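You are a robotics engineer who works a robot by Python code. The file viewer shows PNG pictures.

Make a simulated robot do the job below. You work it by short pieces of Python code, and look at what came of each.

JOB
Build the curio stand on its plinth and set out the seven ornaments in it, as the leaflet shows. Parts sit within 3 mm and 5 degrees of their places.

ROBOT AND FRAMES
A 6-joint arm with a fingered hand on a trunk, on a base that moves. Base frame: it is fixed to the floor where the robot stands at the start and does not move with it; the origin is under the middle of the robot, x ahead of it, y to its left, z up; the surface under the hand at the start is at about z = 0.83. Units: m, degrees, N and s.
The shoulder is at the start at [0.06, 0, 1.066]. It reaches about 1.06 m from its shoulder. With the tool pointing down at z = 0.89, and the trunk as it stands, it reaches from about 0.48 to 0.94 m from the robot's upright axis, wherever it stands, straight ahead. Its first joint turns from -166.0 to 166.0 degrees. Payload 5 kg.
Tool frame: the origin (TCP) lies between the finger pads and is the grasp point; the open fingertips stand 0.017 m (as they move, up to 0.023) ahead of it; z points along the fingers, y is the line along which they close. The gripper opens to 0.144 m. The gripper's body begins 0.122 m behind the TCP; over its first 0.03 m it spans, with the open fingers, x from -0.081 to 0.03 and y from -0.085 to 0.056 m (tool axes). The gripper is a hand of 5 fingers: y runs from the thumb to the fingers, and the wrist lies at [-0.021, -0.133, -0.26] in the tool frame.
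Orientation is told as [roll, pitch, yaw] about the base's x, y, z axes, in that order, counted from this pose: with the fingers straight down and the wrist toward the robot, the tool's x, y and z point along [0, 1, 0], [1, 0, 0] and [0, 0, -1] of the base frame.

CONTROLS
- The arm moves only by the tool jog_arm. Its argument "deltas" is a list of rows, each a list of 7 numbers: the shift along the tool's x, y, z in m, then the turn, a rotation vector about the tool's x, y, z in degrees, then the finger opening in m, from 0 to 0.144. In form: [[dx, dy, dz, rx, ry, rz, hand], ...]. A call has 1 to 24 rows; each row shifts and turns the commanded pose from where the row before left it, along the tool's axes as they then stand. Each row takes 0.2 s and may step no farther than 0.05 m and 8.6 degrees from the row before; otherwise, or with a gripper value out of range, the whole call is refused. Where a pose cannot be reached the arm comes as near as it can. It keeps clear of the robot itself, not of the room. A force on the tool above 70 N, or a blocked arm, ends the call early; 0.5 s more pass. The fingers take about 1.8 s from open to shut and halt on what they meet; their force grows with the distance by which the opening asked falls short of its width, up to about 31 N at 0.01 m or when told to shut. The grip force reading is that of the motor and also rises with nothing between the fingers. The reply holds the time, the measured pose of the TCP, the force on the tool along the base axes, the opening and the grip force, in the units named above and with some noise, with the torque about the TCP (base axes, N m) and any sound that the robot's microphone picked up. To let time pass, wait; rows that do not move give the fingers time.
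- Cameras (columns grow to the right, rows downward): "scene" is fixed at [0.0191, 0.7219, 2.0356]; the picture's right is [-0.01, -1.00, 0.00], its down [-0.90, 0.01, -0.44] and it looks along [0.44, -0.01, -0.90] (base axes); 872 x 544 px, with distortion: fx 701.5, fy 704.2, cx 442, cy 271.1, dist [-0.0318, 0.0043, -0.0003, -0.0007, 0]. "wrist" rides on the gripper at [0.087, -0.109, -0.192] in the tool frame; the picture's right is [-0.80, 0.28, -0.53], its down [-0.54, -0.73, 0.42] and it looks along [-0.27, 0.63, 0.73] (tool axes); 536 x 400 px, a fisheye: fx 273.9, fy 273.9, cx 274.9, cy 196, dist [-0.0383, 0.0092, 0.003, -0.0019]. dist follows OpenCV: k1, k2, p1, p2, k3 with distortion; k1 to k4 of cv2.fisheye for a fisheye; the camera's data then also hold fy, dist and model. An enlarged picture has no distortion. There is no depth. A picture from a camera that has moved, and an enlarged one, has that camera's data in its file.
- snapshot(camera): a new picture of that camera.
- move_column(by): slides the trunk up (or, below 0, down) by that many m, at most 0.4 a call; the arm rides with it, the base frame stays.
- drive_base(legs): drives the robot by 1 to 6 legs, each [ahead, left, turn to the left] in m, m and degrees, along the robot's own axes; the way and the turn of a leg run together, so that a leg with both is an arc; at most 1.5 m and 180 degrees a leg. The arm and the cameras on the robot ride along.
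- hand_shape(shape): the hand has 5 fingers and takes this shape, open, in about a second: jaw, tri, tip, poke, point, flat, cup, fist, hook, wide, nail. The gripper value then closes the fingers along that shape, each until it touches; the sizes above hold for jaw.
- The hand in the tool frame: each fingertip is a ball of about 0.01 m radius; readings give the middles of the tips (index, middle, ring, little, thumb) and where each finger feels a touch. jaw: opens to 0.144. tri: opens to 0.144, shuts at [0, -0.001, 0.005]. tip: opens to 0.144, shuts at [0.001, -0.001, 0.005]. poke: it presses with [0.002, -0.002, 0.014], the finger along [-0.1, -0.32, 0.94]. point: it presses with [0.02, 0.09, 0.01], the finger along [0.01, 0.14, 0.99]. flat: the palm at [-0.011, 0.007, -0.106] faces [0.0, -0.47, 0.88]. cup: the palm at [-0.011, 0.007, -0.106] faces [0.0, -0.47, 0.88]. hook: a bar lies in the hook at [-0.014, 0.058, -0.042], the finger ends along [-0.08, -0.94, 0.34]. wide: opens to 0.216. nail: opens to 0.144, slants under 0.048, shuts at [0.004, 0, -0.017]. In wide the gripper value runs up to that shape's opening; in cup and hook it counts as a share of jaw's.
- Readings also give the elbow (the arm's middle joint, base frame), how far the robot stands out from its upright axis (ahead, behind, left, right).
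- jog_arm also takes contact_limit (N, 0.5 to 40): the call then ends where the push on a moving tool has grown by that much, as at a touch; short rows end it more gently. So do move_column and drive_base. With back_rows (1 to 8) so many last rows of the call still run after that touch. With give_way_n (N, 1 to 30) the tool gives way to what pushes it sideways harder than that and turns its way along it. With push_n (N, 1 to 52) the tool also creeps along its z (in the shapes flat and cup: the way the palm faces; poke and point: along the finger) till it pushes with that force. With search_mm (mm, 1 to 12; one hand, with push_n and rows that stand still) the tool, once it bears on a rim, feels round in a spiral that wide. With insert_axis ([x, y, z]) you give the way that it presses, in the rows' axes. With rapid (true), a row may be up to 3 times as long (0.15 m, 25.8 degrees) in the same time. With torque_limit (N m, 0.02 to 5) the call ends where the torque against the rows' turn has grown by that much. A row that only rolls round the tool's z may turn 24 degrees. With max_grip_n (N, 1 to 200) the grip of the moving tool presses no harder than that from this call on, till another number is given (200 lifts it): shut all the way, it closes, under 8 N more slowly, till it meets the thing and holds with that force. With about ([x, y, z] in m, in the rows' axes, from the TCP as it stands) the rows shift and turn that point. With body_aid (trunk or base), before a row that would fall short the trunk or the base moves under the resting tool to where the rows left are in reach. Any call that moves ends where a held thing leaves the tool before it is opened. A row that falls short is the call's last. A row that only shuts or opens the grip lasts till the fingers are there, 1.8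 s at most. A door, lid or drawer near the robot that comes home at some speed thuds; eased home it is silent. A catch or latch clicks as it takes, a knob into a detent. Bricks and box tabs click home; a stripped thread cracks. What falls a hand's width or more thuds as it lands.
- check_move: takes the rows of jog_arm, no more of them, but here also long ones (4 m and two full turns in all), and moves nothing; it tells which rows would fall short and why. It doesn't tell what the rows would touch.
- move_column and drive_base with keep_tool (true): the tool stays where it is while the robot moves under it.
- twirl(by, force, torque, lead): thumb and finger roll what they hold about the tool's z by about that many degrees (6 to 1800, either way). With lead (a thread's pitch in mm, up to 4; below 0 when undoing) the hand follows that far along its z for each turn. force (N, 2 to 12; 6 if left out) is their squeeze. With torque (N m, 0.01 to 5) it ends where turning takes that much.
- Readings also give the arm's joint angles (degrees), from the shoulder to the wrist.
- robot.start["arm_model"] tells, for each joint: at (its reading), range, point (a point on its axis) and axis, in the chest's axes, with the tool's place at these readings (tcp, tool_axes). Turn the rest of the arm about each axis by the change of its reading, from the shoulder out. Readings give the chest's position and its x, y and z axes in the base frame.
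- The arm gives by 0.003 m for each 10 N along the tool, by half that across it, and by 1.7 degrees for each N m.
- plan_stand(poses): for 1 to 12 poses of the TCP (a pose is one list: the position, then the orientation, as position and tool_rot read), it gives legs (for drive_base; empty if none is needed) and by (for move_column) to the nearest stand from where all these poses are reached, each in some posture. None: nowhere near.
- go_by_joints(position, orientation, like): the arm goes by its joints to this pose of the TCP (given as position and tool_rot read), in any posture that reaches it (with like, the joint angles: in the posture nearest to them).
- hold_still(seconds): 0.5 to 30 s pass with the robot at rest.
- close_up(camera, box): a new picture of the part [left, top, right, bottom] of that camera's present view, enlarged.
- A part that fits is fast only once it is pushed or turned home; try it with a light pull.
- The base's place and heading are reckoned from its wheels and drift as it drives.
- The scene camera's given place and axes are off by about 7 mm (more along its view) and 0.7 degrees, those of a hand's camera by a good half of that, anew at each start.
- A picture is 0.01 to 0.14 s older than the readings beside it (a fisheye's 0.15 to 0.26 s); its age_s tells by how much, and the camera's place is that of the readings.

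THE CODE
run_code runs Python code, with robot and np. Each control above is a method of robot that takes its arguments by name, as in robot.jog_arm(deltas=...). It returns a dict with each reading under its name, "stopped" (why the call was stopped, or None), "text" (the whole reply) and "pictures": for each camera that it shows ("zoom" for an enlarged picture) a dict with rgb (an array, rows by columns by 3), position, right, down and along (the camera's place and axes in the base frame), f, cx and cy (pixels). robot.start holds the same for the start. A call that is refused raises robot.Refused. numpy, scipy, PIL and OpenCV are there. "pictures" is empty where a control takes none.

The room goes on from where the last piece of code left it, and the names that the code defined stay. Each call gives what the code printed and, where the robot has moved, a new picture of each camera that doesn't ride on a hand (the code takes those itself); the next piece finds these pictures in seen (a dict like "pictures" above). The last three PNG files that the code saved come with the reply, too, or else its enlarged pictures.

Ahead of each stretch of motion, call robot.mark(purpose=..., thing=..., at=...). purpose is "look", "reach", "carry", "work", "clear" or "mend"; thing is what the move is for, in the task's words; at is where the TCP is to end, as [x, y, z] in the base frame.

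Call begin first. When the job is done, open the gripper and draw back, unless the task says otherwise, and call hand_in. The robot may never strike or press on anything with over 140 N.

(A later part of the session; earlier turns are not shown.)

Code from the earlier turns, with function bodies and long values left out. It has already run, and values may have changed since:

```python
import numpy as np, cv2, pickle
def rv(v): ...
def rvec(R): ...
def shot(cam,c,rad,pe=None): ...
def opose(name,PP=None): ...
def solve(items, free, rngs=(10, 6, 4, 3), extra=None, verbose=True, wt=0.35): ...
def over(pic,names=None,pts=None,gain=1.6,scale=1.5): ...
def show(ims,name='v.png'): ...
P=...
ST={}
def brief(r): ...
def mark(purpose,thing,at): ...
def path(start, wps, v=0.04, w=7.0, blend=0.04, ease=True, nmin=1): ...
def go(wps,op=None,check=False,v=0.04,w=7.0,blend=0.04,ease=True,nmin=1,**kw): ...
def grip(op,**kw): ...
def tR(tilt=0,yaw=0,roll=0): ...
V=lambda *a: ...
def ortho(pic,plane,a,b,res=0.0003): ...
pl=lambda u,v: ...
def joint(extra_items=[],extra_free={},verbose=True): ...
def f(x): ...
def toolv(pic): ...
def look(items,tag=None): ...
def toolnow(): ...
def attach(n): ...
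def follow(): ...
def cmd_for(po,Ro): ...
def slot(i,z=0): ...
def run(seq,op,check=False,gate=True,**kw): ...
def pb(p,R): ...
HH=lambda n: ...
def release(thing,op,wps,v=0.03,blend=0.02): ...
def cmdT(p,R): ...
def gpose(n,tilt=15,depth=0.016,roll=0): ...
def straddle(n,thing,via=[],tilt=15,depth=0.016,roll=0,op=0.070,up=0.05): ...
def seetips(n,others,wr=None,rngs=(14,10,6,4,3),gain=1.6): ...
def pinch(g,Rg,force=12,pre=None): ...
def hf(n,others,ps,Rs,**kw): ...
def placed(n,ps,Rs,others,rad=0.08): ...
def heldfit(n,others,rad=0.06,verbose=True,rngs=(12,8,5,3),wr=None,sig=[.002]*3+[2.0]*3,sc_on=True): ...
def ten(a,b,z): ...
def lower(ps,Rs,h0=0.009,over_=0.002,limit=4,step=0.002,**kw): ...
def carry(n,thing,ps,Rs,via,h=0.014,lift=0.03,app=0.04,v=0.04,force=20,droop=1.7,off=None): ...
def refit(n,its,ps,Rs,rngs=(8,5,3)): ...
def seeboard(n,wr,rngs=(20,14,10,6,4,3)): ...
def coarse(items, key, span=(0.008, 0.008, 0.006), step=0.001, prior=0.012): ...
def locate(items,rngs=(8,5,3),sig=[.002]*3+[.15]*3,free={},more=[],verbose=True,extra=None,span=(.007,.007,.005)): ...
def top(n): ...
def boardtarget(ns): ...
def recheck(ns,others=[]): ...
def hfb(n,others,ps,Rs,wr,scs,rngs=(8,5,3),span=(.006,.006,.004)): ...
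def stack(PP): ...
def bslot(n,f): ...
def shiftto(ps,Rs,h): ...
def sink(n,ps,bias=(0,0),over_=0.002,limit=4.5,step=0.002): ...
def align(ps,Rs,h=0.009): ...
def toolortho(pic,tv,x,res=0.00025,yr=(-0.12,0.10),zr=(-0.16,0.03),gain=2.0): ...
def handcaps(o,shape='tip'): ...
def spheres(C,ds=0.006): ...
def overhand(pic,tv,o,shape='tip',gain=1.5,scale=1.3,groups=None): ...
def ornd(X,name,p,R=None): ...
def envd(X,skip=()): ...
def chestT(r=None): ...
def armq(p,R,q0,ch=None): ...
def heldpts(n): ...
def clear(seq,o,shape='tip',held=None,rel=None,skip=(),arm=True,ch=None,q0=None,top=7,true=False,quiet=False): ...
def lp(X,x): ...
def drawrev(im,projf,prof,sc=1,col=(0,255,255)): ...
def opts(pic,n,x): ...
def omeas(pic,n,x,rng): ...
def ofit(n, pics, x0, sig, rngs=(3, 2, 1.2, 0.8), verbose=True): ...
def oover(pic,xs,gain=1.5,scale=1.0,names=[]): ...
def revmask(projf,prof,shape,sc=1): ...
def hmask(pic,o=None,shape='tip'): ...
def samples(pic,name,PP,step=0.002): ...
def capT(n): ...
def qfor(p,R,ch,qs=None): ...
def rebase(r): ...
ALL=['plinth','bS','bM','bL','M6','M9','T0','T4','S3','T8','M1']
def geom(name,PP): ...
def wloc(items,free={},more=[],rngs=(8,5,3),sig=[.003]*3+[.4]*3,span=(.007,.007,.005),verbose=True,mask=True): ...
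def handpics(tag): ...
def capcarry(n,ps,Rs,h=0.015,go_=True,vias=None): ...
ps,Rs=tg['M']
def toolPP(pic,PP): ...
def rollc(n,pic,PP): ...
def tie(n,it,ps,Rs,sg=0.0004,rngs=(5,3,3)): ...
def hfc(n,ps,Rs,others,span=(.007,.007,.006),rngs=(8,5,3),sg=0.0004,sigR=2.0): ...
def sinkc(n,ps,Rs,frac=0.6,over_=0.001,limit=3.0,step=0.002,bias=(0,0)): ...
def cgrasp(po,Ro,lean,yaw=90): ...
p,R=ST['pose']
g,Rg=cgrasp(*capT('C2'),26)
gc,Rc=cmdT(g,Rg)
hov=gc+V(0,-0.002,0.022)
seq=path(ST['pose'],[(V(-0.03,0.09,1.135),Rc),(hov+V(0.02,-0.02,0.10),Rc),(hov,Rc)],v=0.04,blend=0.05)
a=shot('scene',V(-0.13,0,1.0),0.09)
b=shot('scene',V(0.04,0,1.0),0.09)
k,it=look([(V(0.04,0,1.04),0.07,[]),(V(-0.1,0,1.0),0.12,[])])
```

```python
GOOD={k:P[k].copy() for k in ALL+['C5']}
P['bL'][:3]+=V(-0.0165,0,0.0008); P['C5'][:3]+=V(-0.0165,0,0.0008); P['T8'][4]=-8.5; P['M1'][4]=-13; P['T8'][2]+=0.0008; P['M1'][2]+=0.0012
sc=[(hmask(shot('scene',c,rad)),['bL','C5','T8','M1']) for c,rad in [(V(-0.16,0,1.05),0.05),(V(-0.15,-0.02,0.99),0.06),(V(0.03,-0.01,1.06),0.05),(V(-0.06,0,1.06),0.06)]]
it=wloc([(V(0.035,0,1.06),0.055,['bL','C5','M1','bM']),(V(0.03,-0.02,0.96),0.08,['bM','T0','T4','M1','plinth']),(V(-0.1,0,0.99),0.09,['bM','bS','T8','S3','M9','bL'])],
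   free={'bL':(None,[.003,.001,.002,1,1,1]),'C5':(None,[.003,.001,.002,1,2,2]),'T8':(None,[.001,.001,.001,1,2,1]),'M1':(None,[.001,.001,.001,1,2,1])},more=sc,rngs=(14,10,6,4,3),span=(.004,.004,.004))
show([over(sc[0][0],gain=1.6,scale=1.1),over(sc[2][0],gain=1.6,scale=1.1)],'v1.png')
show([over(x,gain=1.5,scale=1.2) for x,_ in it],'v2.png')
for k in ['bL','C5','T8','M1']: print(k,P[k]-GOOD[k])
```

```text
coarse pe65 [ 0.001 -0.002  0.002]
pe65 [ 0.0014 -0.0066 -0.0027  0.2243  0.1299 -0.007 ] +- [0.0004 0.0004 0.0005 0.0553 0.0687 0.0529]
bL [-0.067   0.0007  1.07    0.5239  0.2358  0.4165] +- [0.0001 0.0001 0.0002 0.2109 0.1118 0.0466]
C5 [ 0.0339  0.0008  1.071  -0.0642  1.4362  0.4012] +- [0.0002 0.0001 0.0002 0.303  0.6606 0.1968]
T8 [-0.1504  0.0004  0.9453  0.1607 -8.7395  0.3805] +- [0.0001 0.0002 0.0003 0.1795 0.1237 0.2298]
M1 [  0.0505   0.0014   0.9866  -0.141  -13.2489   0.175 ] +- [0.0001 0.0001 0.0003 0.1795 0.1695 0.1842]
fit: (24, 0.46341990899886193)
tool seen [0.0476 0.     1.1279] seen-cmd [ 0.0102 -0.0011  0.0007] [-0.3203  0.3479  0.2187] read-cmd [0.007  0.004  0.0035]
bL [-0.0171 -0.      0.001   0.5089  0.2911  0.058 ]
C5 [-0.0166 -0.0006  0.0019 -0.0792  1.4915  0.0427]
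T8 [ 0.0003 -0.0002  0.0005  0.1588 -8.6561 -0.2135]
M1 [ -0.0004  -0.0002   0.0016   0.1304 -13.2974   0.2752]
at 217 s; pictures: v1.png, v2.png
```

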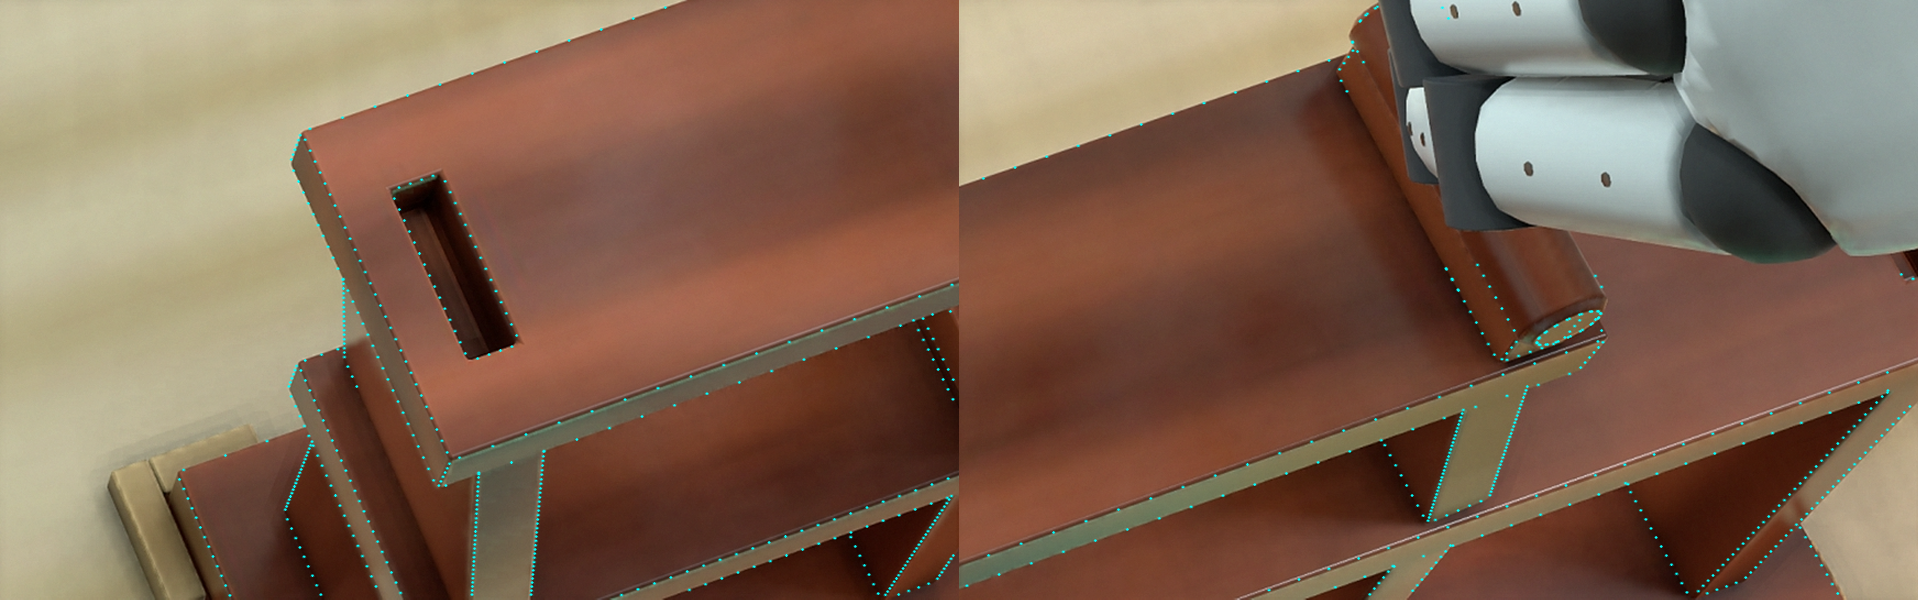

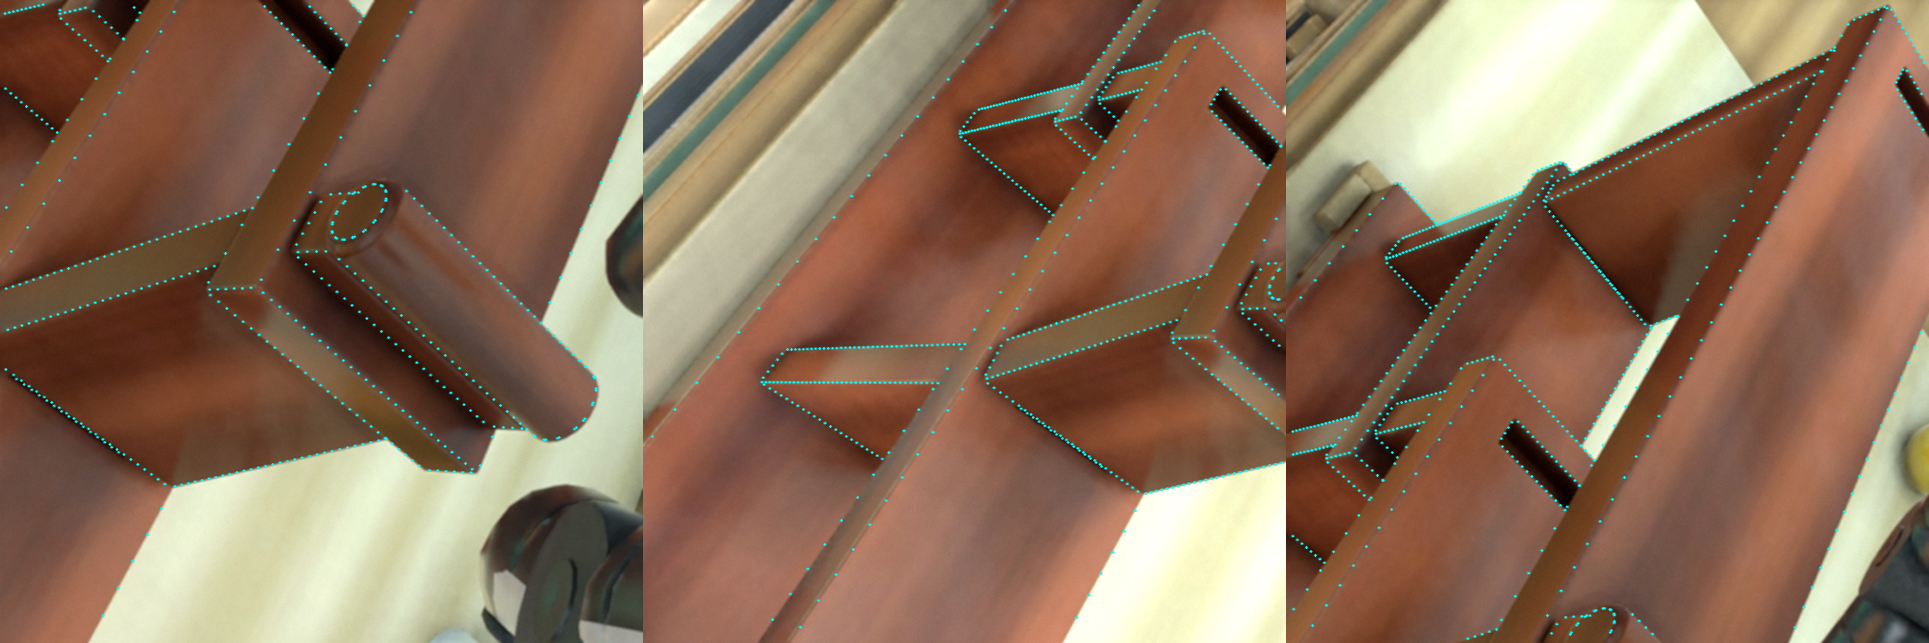

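```python
def cgrasp(po,Ro,lean,up=0.0024,yaw=90):
    R=rv([0,0,rvec(Ro)[2]])@tR(0,yaw,-lean)
    return po+Ro@V(0,0,P['cap'][0])+V(0,0,up)-R@V(0.0006,-0.0015,0.0052),R
g,Rg=cgrasp(*capT('C5'),22); g=g+V(0.0005,0,0); gc,Rc=cmdT(g,Rg)
seq=path(ST['pose'],[(gc+V(0,0,0.024),Rc),(gc,Rc)],v=0.012,w=2,blend=0.008)
clear(seq,0.03)
mark('mend','top board',g)
r=run(seq,0.030)
it=wloc([(V(0.035,-0.01,1.07),0.045,['bL','C5','M1','bM']),(V(0.03,-0.02,0.96),0.08,['bM','T0','T4','M1','plinth']),(V(-0.1,0,0.99),0.09,['bM','bS','T8','S3','M9','bL'])],rngs=(6,4,3),span=(.004,.004,.004))
p,R=ST['tv']; tips=p+np.array(ST['r']['fingertips'])@R.T; print((tips[[0,4]]-P['C5'][:3]), g-p)
show([over(it[0][0],None,tips[[0,4]],gain=1.7,scale=1.5),over(it[2][0],gain=1.5,scale=1.3)],'v1.png')
```

```text
CLEAR mm: thumb/C5 7@5, index/bL 8@5, index/C5 9@5, thumb/bL 11@5, thumb/M1 23@5, index/M1 24@5 | rows 6
   q min [  10.  -18.  115.   15.   82. -144.    0.] max [   9.9  -16.3  118.9   19.6   85.1 -141.2    0. ] end [  10.  -16.  119.   20.   82. -144.    0.]
t=218.1 stop: None | p [0.0301 0.0026 1.0965] F [-0.2 -0.9  0.4] open 0.0313 grip 0.1 tips [-0.0006, 0.0247, 0.0065] [-0.0003, -0.0265, 0.0042] q [9.2, -16.1, 0.0, 118.2, 19.3, 82.0, -143.0]
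coarse pe66 [0.    0.001 0.001]
pe66 [ 0.0009 -0.0052 -0.0008  0.1766  0.0931  0.0909] +- [0.0002 0.0003 0.0002 0.0479 0.0331 0.0364]
fit: (14, 0.5871959550063547)
tool seen [ 0.0333 -0.0003  1.095 ] seen-cmd [ 0.0103 -0.0008  0.0026] [-0.065   0.0724 -0.0273] read-cmd [0.007  0.0021 0.0041]
[[-0.0253  0.0019  0.0181]
 [ 0.0259  0.0009  0.0204]] [-0.     -0.0003 -0.0019]
at 218 s; pictures: scene, v1.png
```

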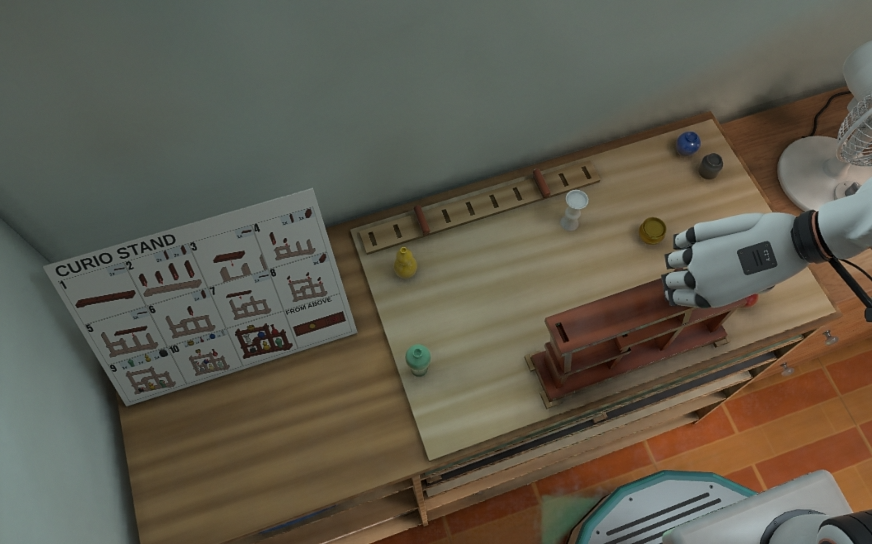

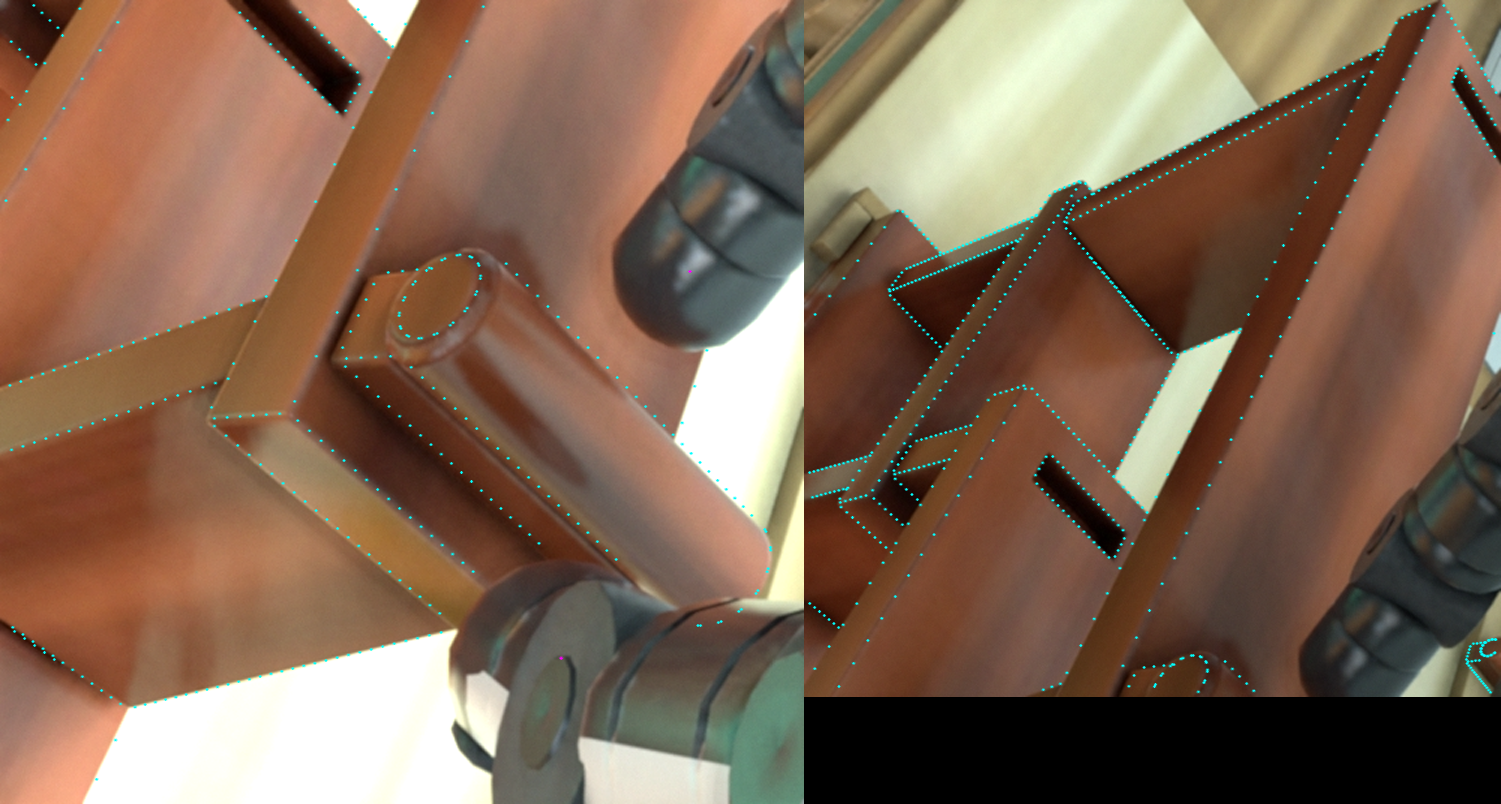

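```python
p,R=ST['pose']; p2=p+V(0.0,-0.0003,-0.0020)
r=run([(p2,R),(p2,R)],[0.026,0.0],max_grip_n=12)
def standfit(show_=True,cap='C5'):
    pb_=P['bL'][:3]
    sc=[(hmask(shot('scene',c,rad)),['bL','T8']) for c,rad in [(pb_+V(-0.095,0,-0.015),0.05),(V(-0.15,-0.02,0.99),0.06)]]
    it=wloc([(P[cap][:3]+V(0,-0.01,0),0.045,['bL',cap,'M1','bM']),(V(0.03,-0.02,0.96),0.08,['bM','T0','T4','M1','plinth']),(V(-0.1,0,0.99),0.09,['bM','bS','T8','S3','M9','bL'])],
      free={'bL':(None,[.003,.001,.001,.5,.5,.5]),cap:(None,[.002,.001,.001,1,3,2]),'T8':(None,[.0007,.0005,.0005,.5,2,.5]),'M1':(None,[.0007,.0005,.0007,.5,2,.5])},more=sc,rngs=(14,10,6,4,3),span=(.003,.003,.003),verbose=False)
    for k in ['bL',cap,'T8','M1']: print(k,P[k]-GOOD[k])
    show([over(it[0][0],gain=1.6,scale=1.4),over(sc[0][0],gain=1.6,scale=1.1)],'v1.png'); return it,sc
it,sc=standfit(); print(rollc('C5',it[0][0],P))
```

```text
t=219.6 stop: None | p [0.0307 0.0025 1.0938] F [-0.5  1.3  0.4] open 0.013 grip 12.5 tips [0.002, 0.0143, 0.0043] [0.0, -0.0158, 0.004] q [9.3, -16.1, 0.0, 118.4, 19.4, 81.8, -143.2]
   > touch: [[0.0012, 0.0062, 0.0071], -, -, -, [0.0005, -0.0083, 0.0053]]
coarse pe67 [ 0.001 -0.001  0.001]
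tool seen [ 0.0335 -0.0011  1.0928] seen-cmd [ 0.0105 -0.0014  0.0024] [-0.0795  0.0074 -0.0667] read-cmd [0.0076 0.0023 0.0034]
bL [-0.0159 -0.0004  0.0021  0.5697 -0.0586 -0.0145]
C5 [-0.0156 -0.0009  0.0018 -0.281   0.2821  0.8892]
T8 [ 0.0002 -0.0003  0.0006  0.276  -8.0363 -0.2657]
M1 [ -0.0003  -0.0002   0.0015   0.3102 -12.5483   0.2732]
[ 0.0013 -0.0015  0.0074]
at 220 s; pictures: scene, v1.png
```

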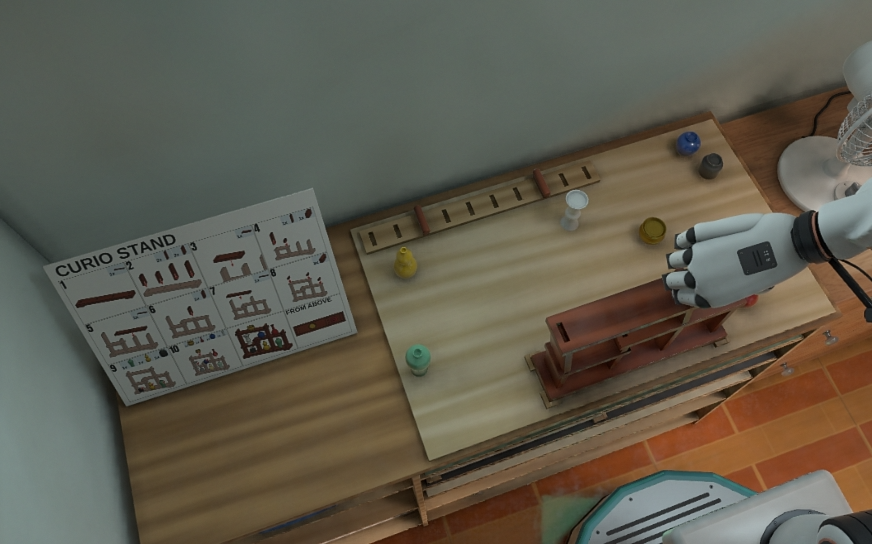

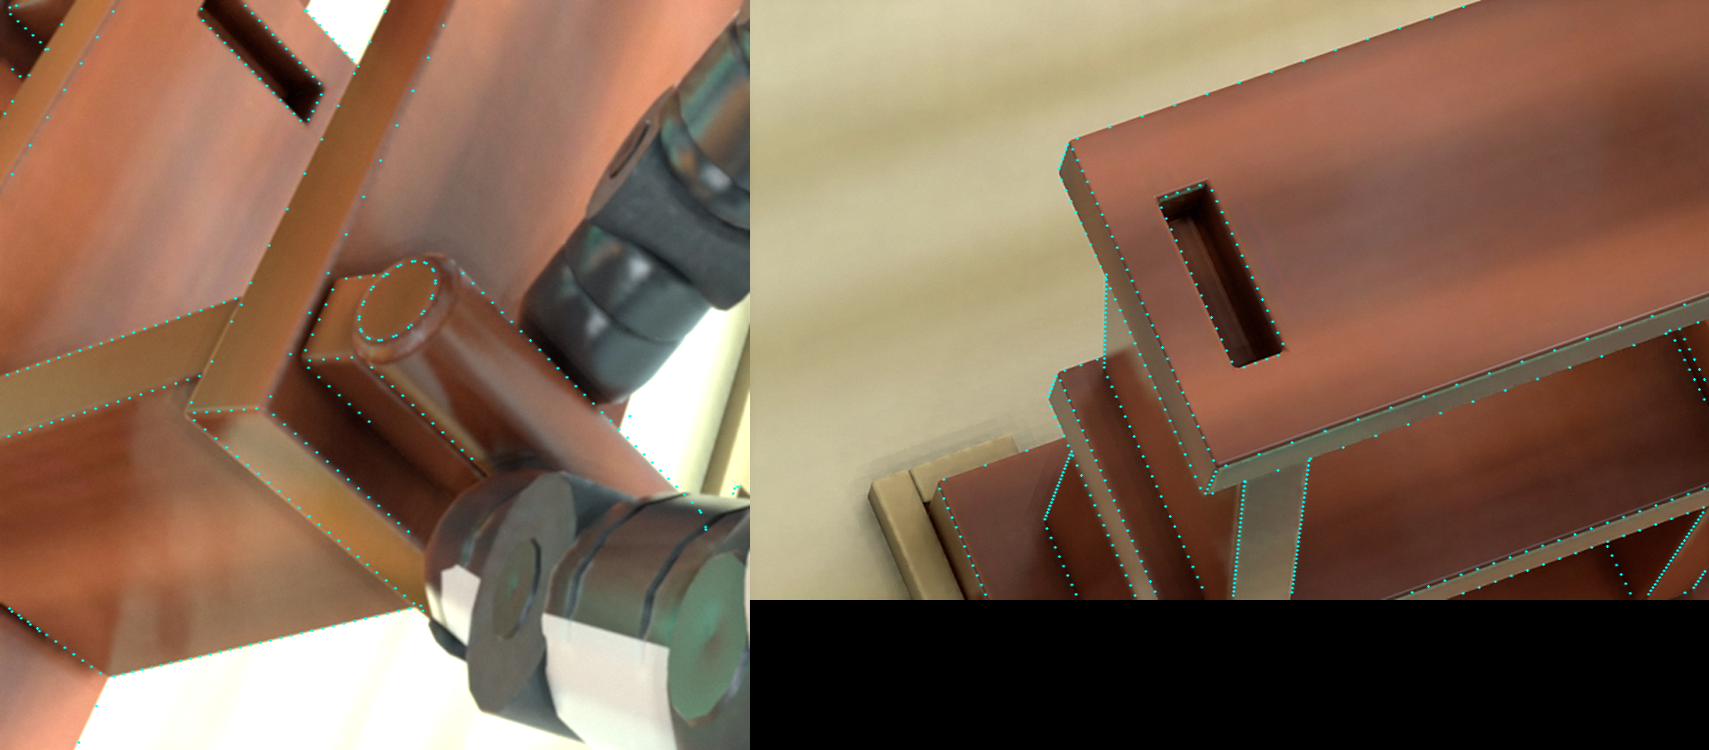

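```python
p,R=ST['pose']; mark('mend','top board',toolnow()[0]+V(0.0156,0.0008,-0.001))
seq=[(p+V(a,0.0008*a/0.0156,z),R) for a,z in [(0.002,0.0003),(0.005,0.0004),(0.008,0.0002),(0.011,-0.0001),(0.0137,-0.0006),(0.0156,-0.001)]]
r=run(seq,0.0,contact_limit=5)
for k in ['bL','T8','M1']: P[k]=GOOD[k].copy()
P['C5']=GOOD['C5']+V(0,0,0.0008,0,0,0)
it,sc=standfit()
```

```text
t=221.2 stop: None | p [0.0462 0.0041 1.0933] F [ 0.6  0.6 -0.2] open 0.0122 grip 12.4 tips [0.0006, 0.014, 0.0056] [0.0001, -0.0165, 0.0039] q [11.7, -15.6, 0.0, 118.1, 18.9, 83.6, -145.9]
   > touch: [[0.0016, 0.0072, 0.0073], -, -, -, [0.0008, -0.0087, 0.0051]]
coarse pe68 [-0.001 -0.001  0.001]
tool seen [0.0474 0.0001 1.0909] seen-cmd [ 0.0087 -0.0009  0.0016] [-0.1523  0.1224  0.0231] read-cmd [0.0075 0.003  0.0039]
bL [-0.0008 -0.0004  0.0015  0.1914 -0.0338 -0.0277]
C5 [-0.0013 -0.0006  0.0008  0.2545 -0.7625  1.4788]
T8 [-0.     -0.0004  0.0002  0.1341 -0.2259  0.0775]
M1 [-0.0003  0.      0.0001  0.0027 -0.7817  0.5342]
at 221 s; pictures: scene, v1.png
```

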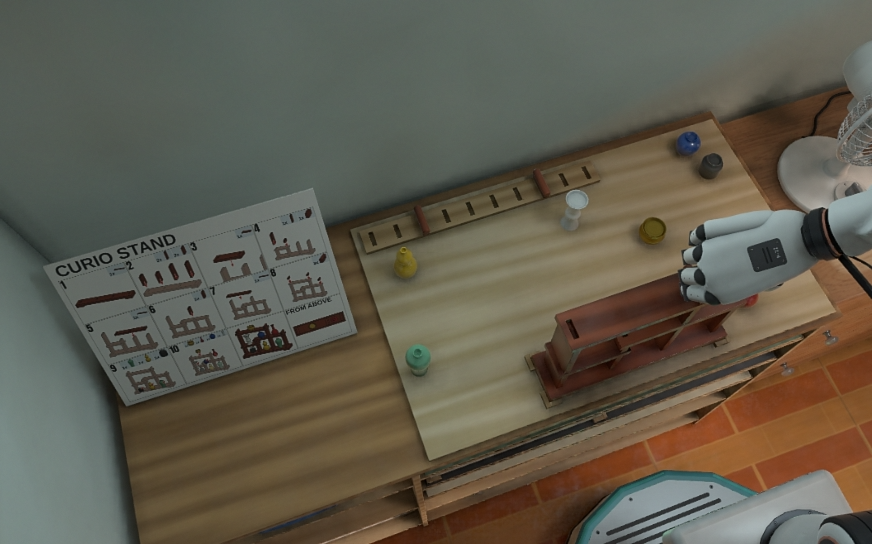

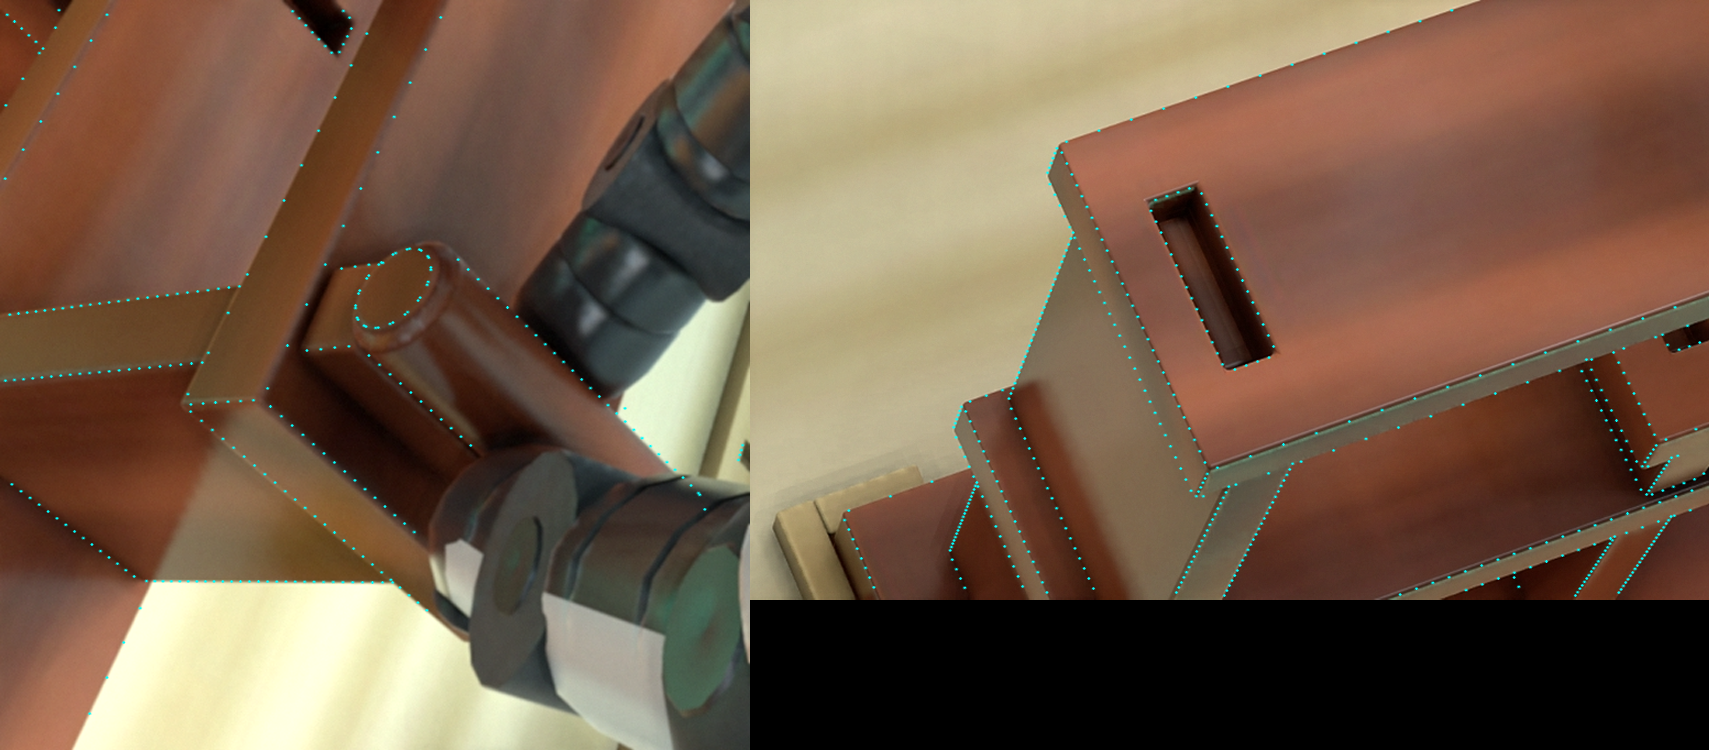

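```python
p,R=ST['pose']; p2=p+V(0.0011,0.0003,-0.0005)
r=run([(p2,R)],0.0)
r=release('scroll cap',0.028,[(p2+V(0,0,0.04),R)],v=0.025)
it,sc=standfit()
```

```text
t=221.5 stop: None | p [0.0473 0.004  1.0933] F [ 0.2 -0.2  2. ] open 0.0122 grip 12.2 tips [0.0006, 0.014, 0.0056] [0.0001, -0.0165, 0.0039] q [11.7, -15.4, 0.0, 118.0, 18.9, 83.7, -146.0]
   > touch: [[0.0017, 0.0067, 0.0073], -, -, -, [0.0014, -0.0074, 0.005]]
t=223.8 stop: None | p [0.048  0.0032 1.1325] F [-0.9  0.1 -0.3] open 0.0294 grip 0.0 tips [0.0004, 0.0243, 0.0059] [0.0005, -0.0251, 0.0044] q [11.9, -16.0, 0.0, 113.0, 15.7, 89.0, -144.2]
coarse pe69 [ 0.002 -0.001  0.   ]
tool seen [ 0.0497 -0.0005  1.1302] seen-cmd [ 0.0099 -0.0018  0.0013] [-0.0806 -0.056  -0.0531] read-cmd [0.0082 0.0018 0.0036]
bL [-0.0005 -0.0001  0.0007  0.0196 -0.0592 -0.0122]
C5 [-0.     -0.0002  0.0012 -0.3327  1.0148  1.0851]
T8 [-0.     -0.0004  0.0004 -0.0417 -0.0356  0.1535]
M1 [-0.0003 -0.0003 -0.      0.122   0.0568  0.5074]
at 224 s; pictures: scene, v1.png
```

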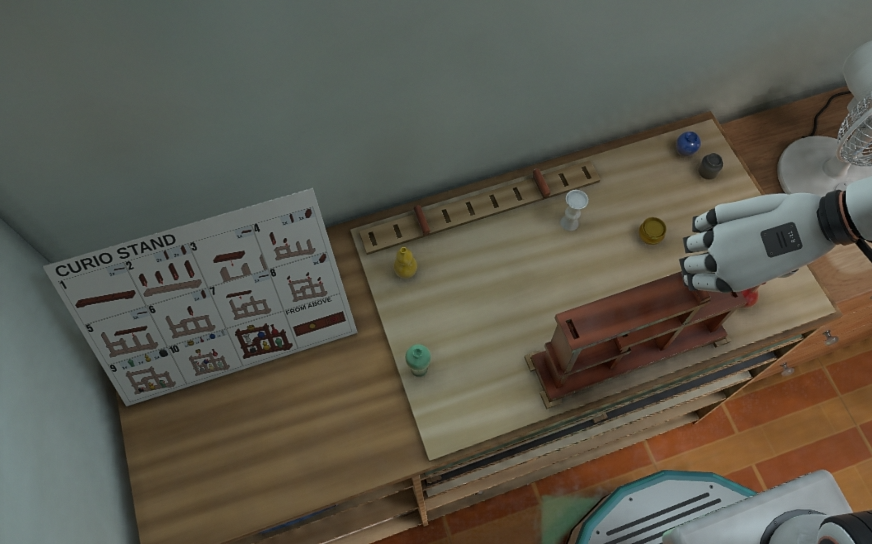

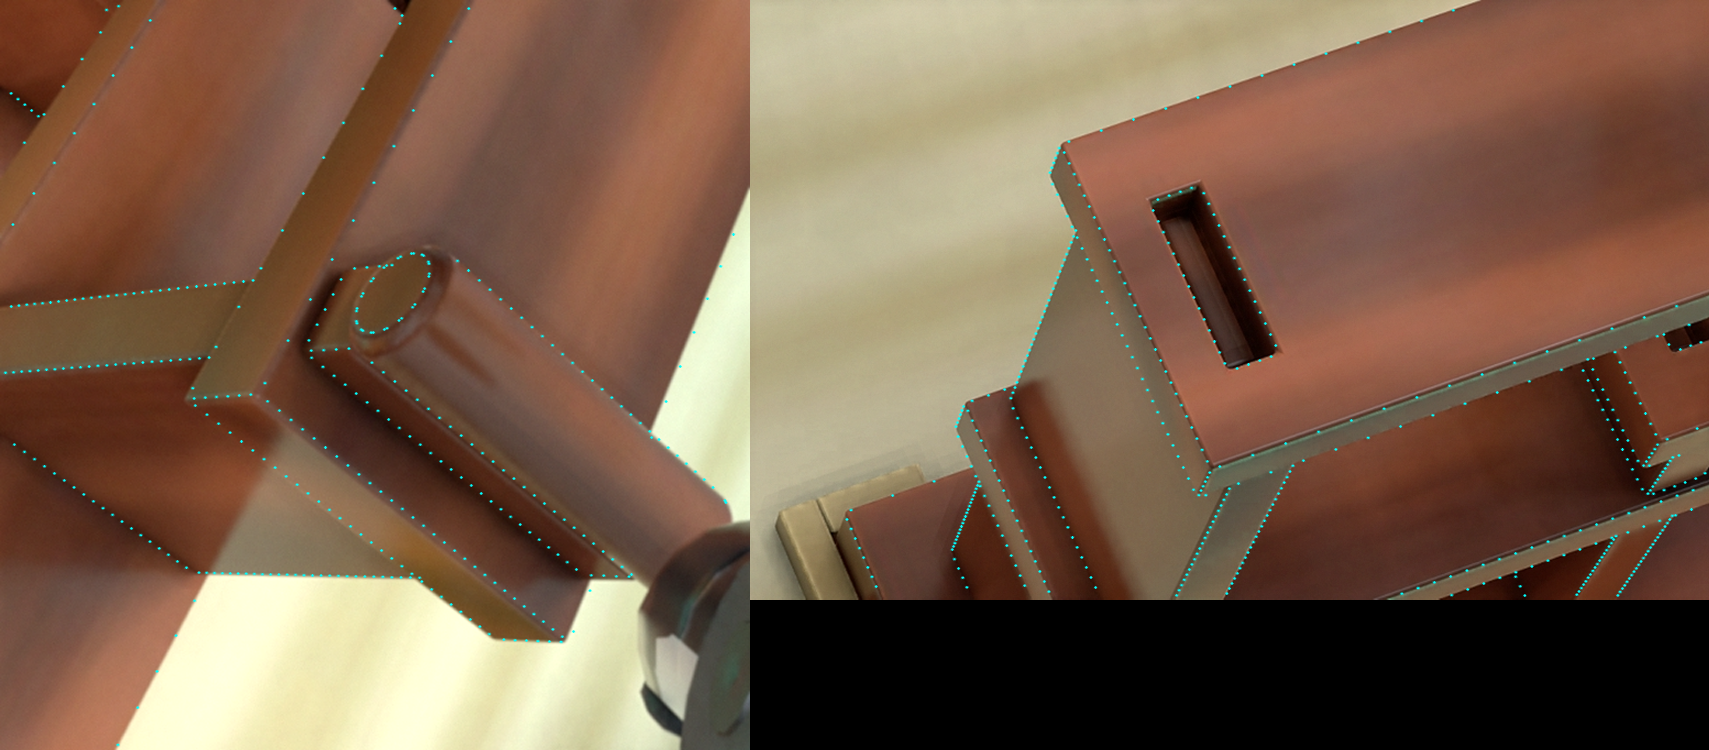

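```python
ST['off']=V(0.0085,-0.0002,-0.0005); ST['offR']=V(0.1,0.0,-0.1)
g,Rg=cgrasp(*capT('C2'),26,up=0.002); gc,Rc=cmdT(g,Rg); hov=gc+V(0,-0.002,0.022)
seq=path(ST['pose'],[(V(-0.03,0.09,1.14),Rc),(hov+V(0.02,-0.02,0.10),Rc),(hov,Rc)],v=0.04,blend=0.05)
L,Q=clear(seq,0.03); assert L[0][1][0]>0.012
mark('reach','scroll cap',g); r=run(seq,0.030)
def rackloc(n,span=(.006,.006,.005),free={},rngs=(10,7,4,3)):
    po=P[n][:3]; oth=[x for x in ('C2','C5','C7') if P[x][2]<0.9]
    return wloc([(po+V(0,0,0.01),0.05,[n,'rack']),(po+V(0.07,0,0.0),0.045,['rack']),(po+V(-0.075,0,0.0),0.05,['rack'])],rngs=rngs,span=span,free=free)
it=rackloc('C2')
p,R=ST['tv']; tips=p+np.array(ST['r']['fingertips'])@R.T; print((tips[[0,4]]-P['C2'][:3]))
show([over(a,gain=1.5,scale=1.2) for a,_ in it],'v1.png')
sc=[(hmask(shot('scene',c,0.05)),ALL+['C5']) for c in [V(-0.14,0,1.04),V(0.04,0,1.06),V(0.04,-0.02,1.02)]]
solve(sc,{'bL':(None,[.001,.001,.001,.3,.3,.5]),'C5':(None,[.001,.001,.001,1,2,2])},rngs=(5,3,3))
show([over(a,gain=1.5,scale=1.1) for a,_ in sc[:2]],'v2.png')
```

```text
CLEAR mm: thumb/C2 16@16, index/C2 18@16, thumb/C5 24@1, thumb/rack 28@16, index/rack 29@16, index/gourd 31@16, index/C5 35@0 | rows 17
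   q min [ -19.  -15.   45.   17.   55. -144.    0.] max [  10.8   59.   112.8   25.3   87.1 -112.4    0. ] end [ -19.   59.   45.   24.   55. -114.    0.]
t=228.3 stop: None | p [-0.27    0.3667  0.8931] F [-0.  -0.4 -0.3] open 0.0307 grip 0.1 tips [-0.0004, 0.025, 0.0056] [0.0, -0.0259, 0.0039] q [-19.2, 59.0, 0.0, 44.0, 23.3, 55.5, -113.2]
coarse pe70 [0.001 0.001 0.   ]
pe70 [-0.0033 -0.0052 -0.005   0.4369 -0.2235 -0.1287] +- [0.0005 0.0007 0.0007 0.2079 0.0886 0.1014]
fit: [('C2', 91, 123, 0.59), ('rack', 57, 57, 0.42), ('rack', 76, 76, 0.37), ('rack', 76, 76, 0.54)]
tool seen [-0.2696  0.3651  0.8875] seen-cmd [ 0.0085  0.002  -0.0023] [ 0.1305 -0.1043 -0.2199] read-cmd [0.0081 0.0036 0.0033]
[[-0.0265  0.0013  0.0369]
 [ 0.0244  0.0002  0.0383]]
bL [-0.0504  0.0006  1.0698  0.189  -0.1743  0.2548] +- [0.0003 0.0002 0.0009 0.2487 0.2681 0.0949]
C5 [ 0.0505  0.0012  1.0702 -0.3177  0.9595  1.4436] +- [0.001 0.001 0.001 1.    2.    2.   ]
fit: (16, 0.439884485676435)
at 228 s; pictures: scene, v1.png, v2.png
```

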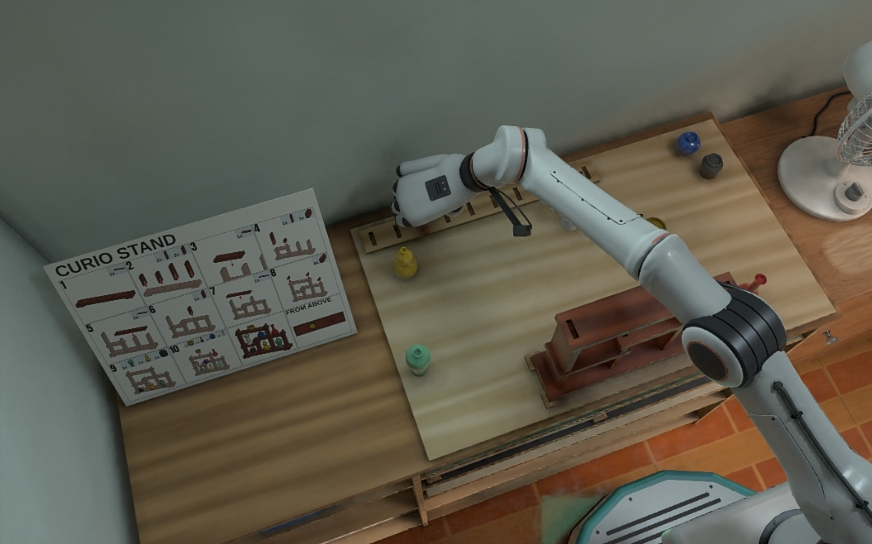

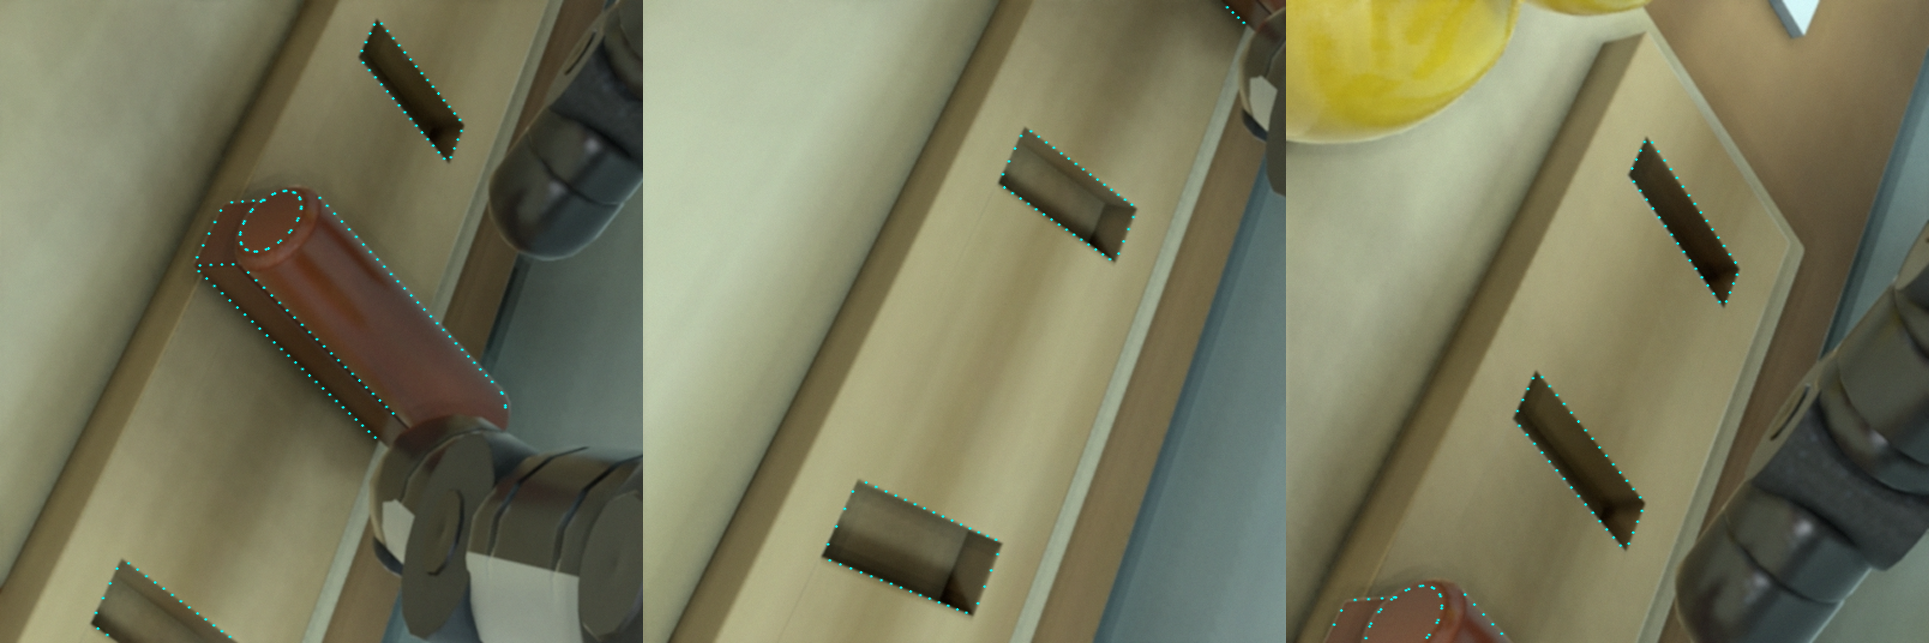

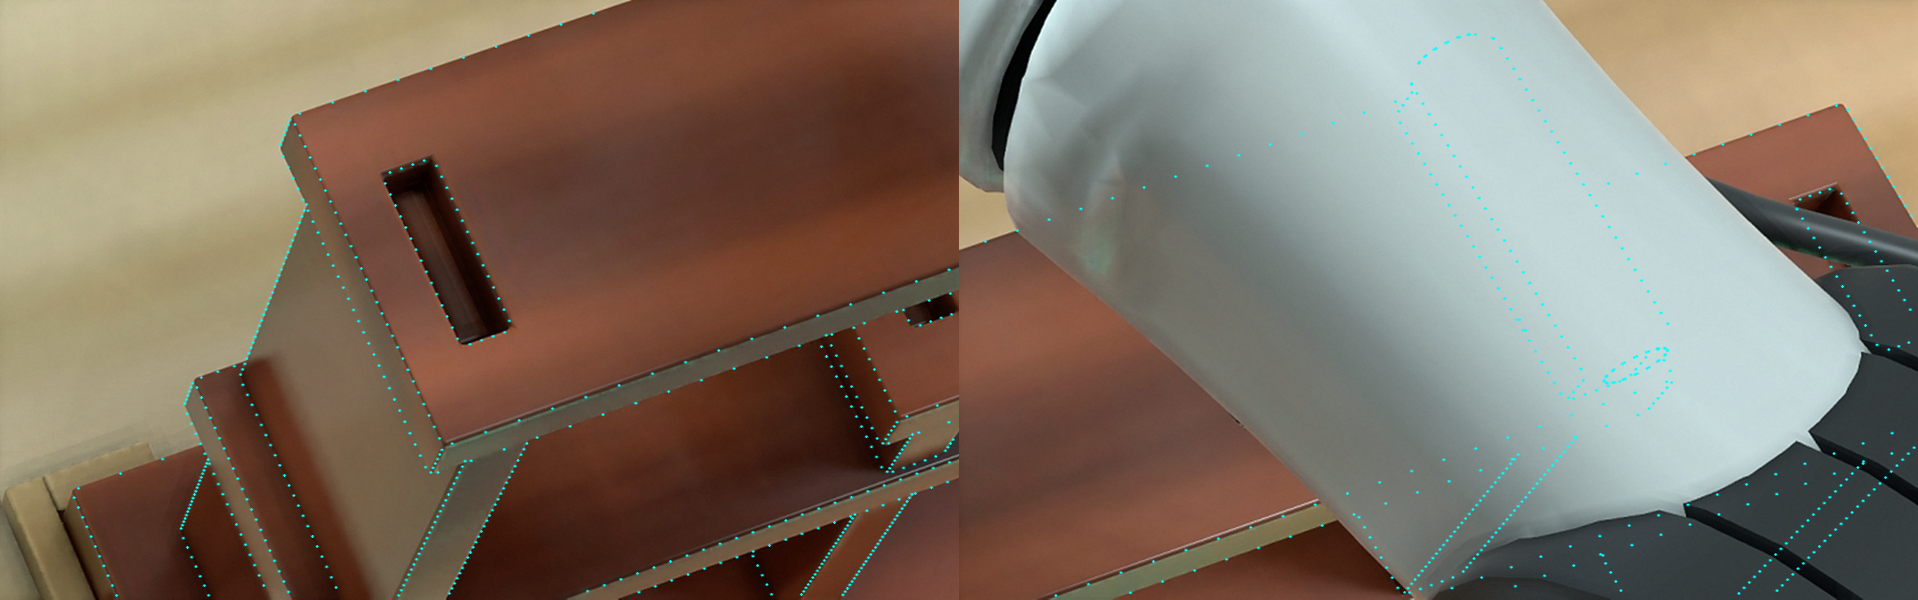

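```python
P['bL']=V(-0.0502,0.0008,1.0693,0.03,-0.05,0.32)
def cappick(n,lean,up=0.002):
    g,Rg=cgrasp(*capT(n),lean,up=up); gc,Rc=cmdT(g,Rg)
    r=go([(gc+V(0,0,0.008),Rc),(gc,Rc)],0.030,v=0.012,blend=0.006)
    it=rackloc(n,span=(.003,.003,.003),rngs=(6,4,3)); d=g-toolnow()[0]; print('corr',d)
    assert np.linalg.norm(d)<0.005
    p,R=ST['pose']; p2=p+d
    r=run([(p2,R),(p2,R)],[0.026,0.0],max_grip_n=13)
    it=rackloc(n,span=(.003,.003,.003),rngs=(10,7,4,3),free={n:(None,[.0005,.0005,.0004,1,3,1.5])})
    attach(n); ST['rc']=rollc(n,it[0][0],P); print('rc',ST['rc'])
    p,R=ST['tv']; tips=p+np.array(ST['r']['fingertips'])@R.T; print((tips[[0,4]]-P[n][:3]))
    show([over(it[0][0],None,tips[[0,4]],gain=1.7,scale=1.5)],'v1.png'); return it
it=cappick('C2',26)
```

```text
t=229.4 stop: None | p [-0.2717  0.3658  0.8721] F [-0.2  0.3  0.8] open 0.0307 grip 0.1 tips [-0.0004, 0.025, 0.0056] [0.0, -0.0259, 0.0039] q [-19.4, 59.7, 0.0, 45.5, 25.1, 53.4, -114.3]
coarse pe71 [-0.001  0.     0.003]
pe71 [-0.0015 -0.0047 -0.001   0.4335 -0.1185 -0.0016] +- [0.0005 0.0007 0.0007 0.2219 0.0854 0.1107]
fit: [('C2', 88, 118, 0.75), ('rack', 48, 48, 0.31), ('rack', 76, 76, 0.45), ('rack', 65, 65, 0.61)]
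tool seen [-0.2706  0.3641  0.871 ] seen-cmd [0.0074 0.0012 0.0013] [ 0.1988 -0.1808 -0.2637] read-cmd [0.0064 0.0029 0.0025]
corr [ 0.0011  0.0008 -0.0036]
t=230.9 stop: None | p [-0.2701  0.3641  0.869 ] F [ 0.5 -1.   0.9] open 0.0121 grip 13.2 tips [0.0018, 0.0113, 0.0061] [-0.0007, -0.0182, 0.0046] q [-19.3, 59.9, 0.0, 45.7, 25.5, 53.1, -114.6]
   > touch: [[0.0012, 0.0052, 0.0048], -, -, -, [0.0009, -0.0106, 0.0057]]
coarse pe72 [ 0.    -0.002  0.   ]
pe72 [-0.0021 -0.0047 -0.0032  0.3259 -0.191  -0.1465] +- [0.0006 0.0008 0.0008 0.2661 0.1048 0.1316]
C2 [-0.2679  0.3668  0.8458 -0.355   3.9768  1.5196] +- [0.0003 0.0004 0.0003 0.5791 1.045  0.6211]
fit: [('C2', 76, 96, 0.58), ('rack', 46, 46, 0.4), ('rack', 76, 76, 0.29), ('rack', 63, 63, 0.65)]
tool seen [-0.2698  0.3642  0.866 ] seen-cmd [ 0.0071  0.0006 -0.0001] [ 0.0995 -0.1377 -0.289 ] read-cmd [0.0068 0.0004 0.003 ]
rc [-0.     -0.003   0.0062]
[[-0.0133 -0.0015  0.0139]
 [ 0.0162  0.      0.0163]]
at 231 s; pictures: scene, v1.png
```

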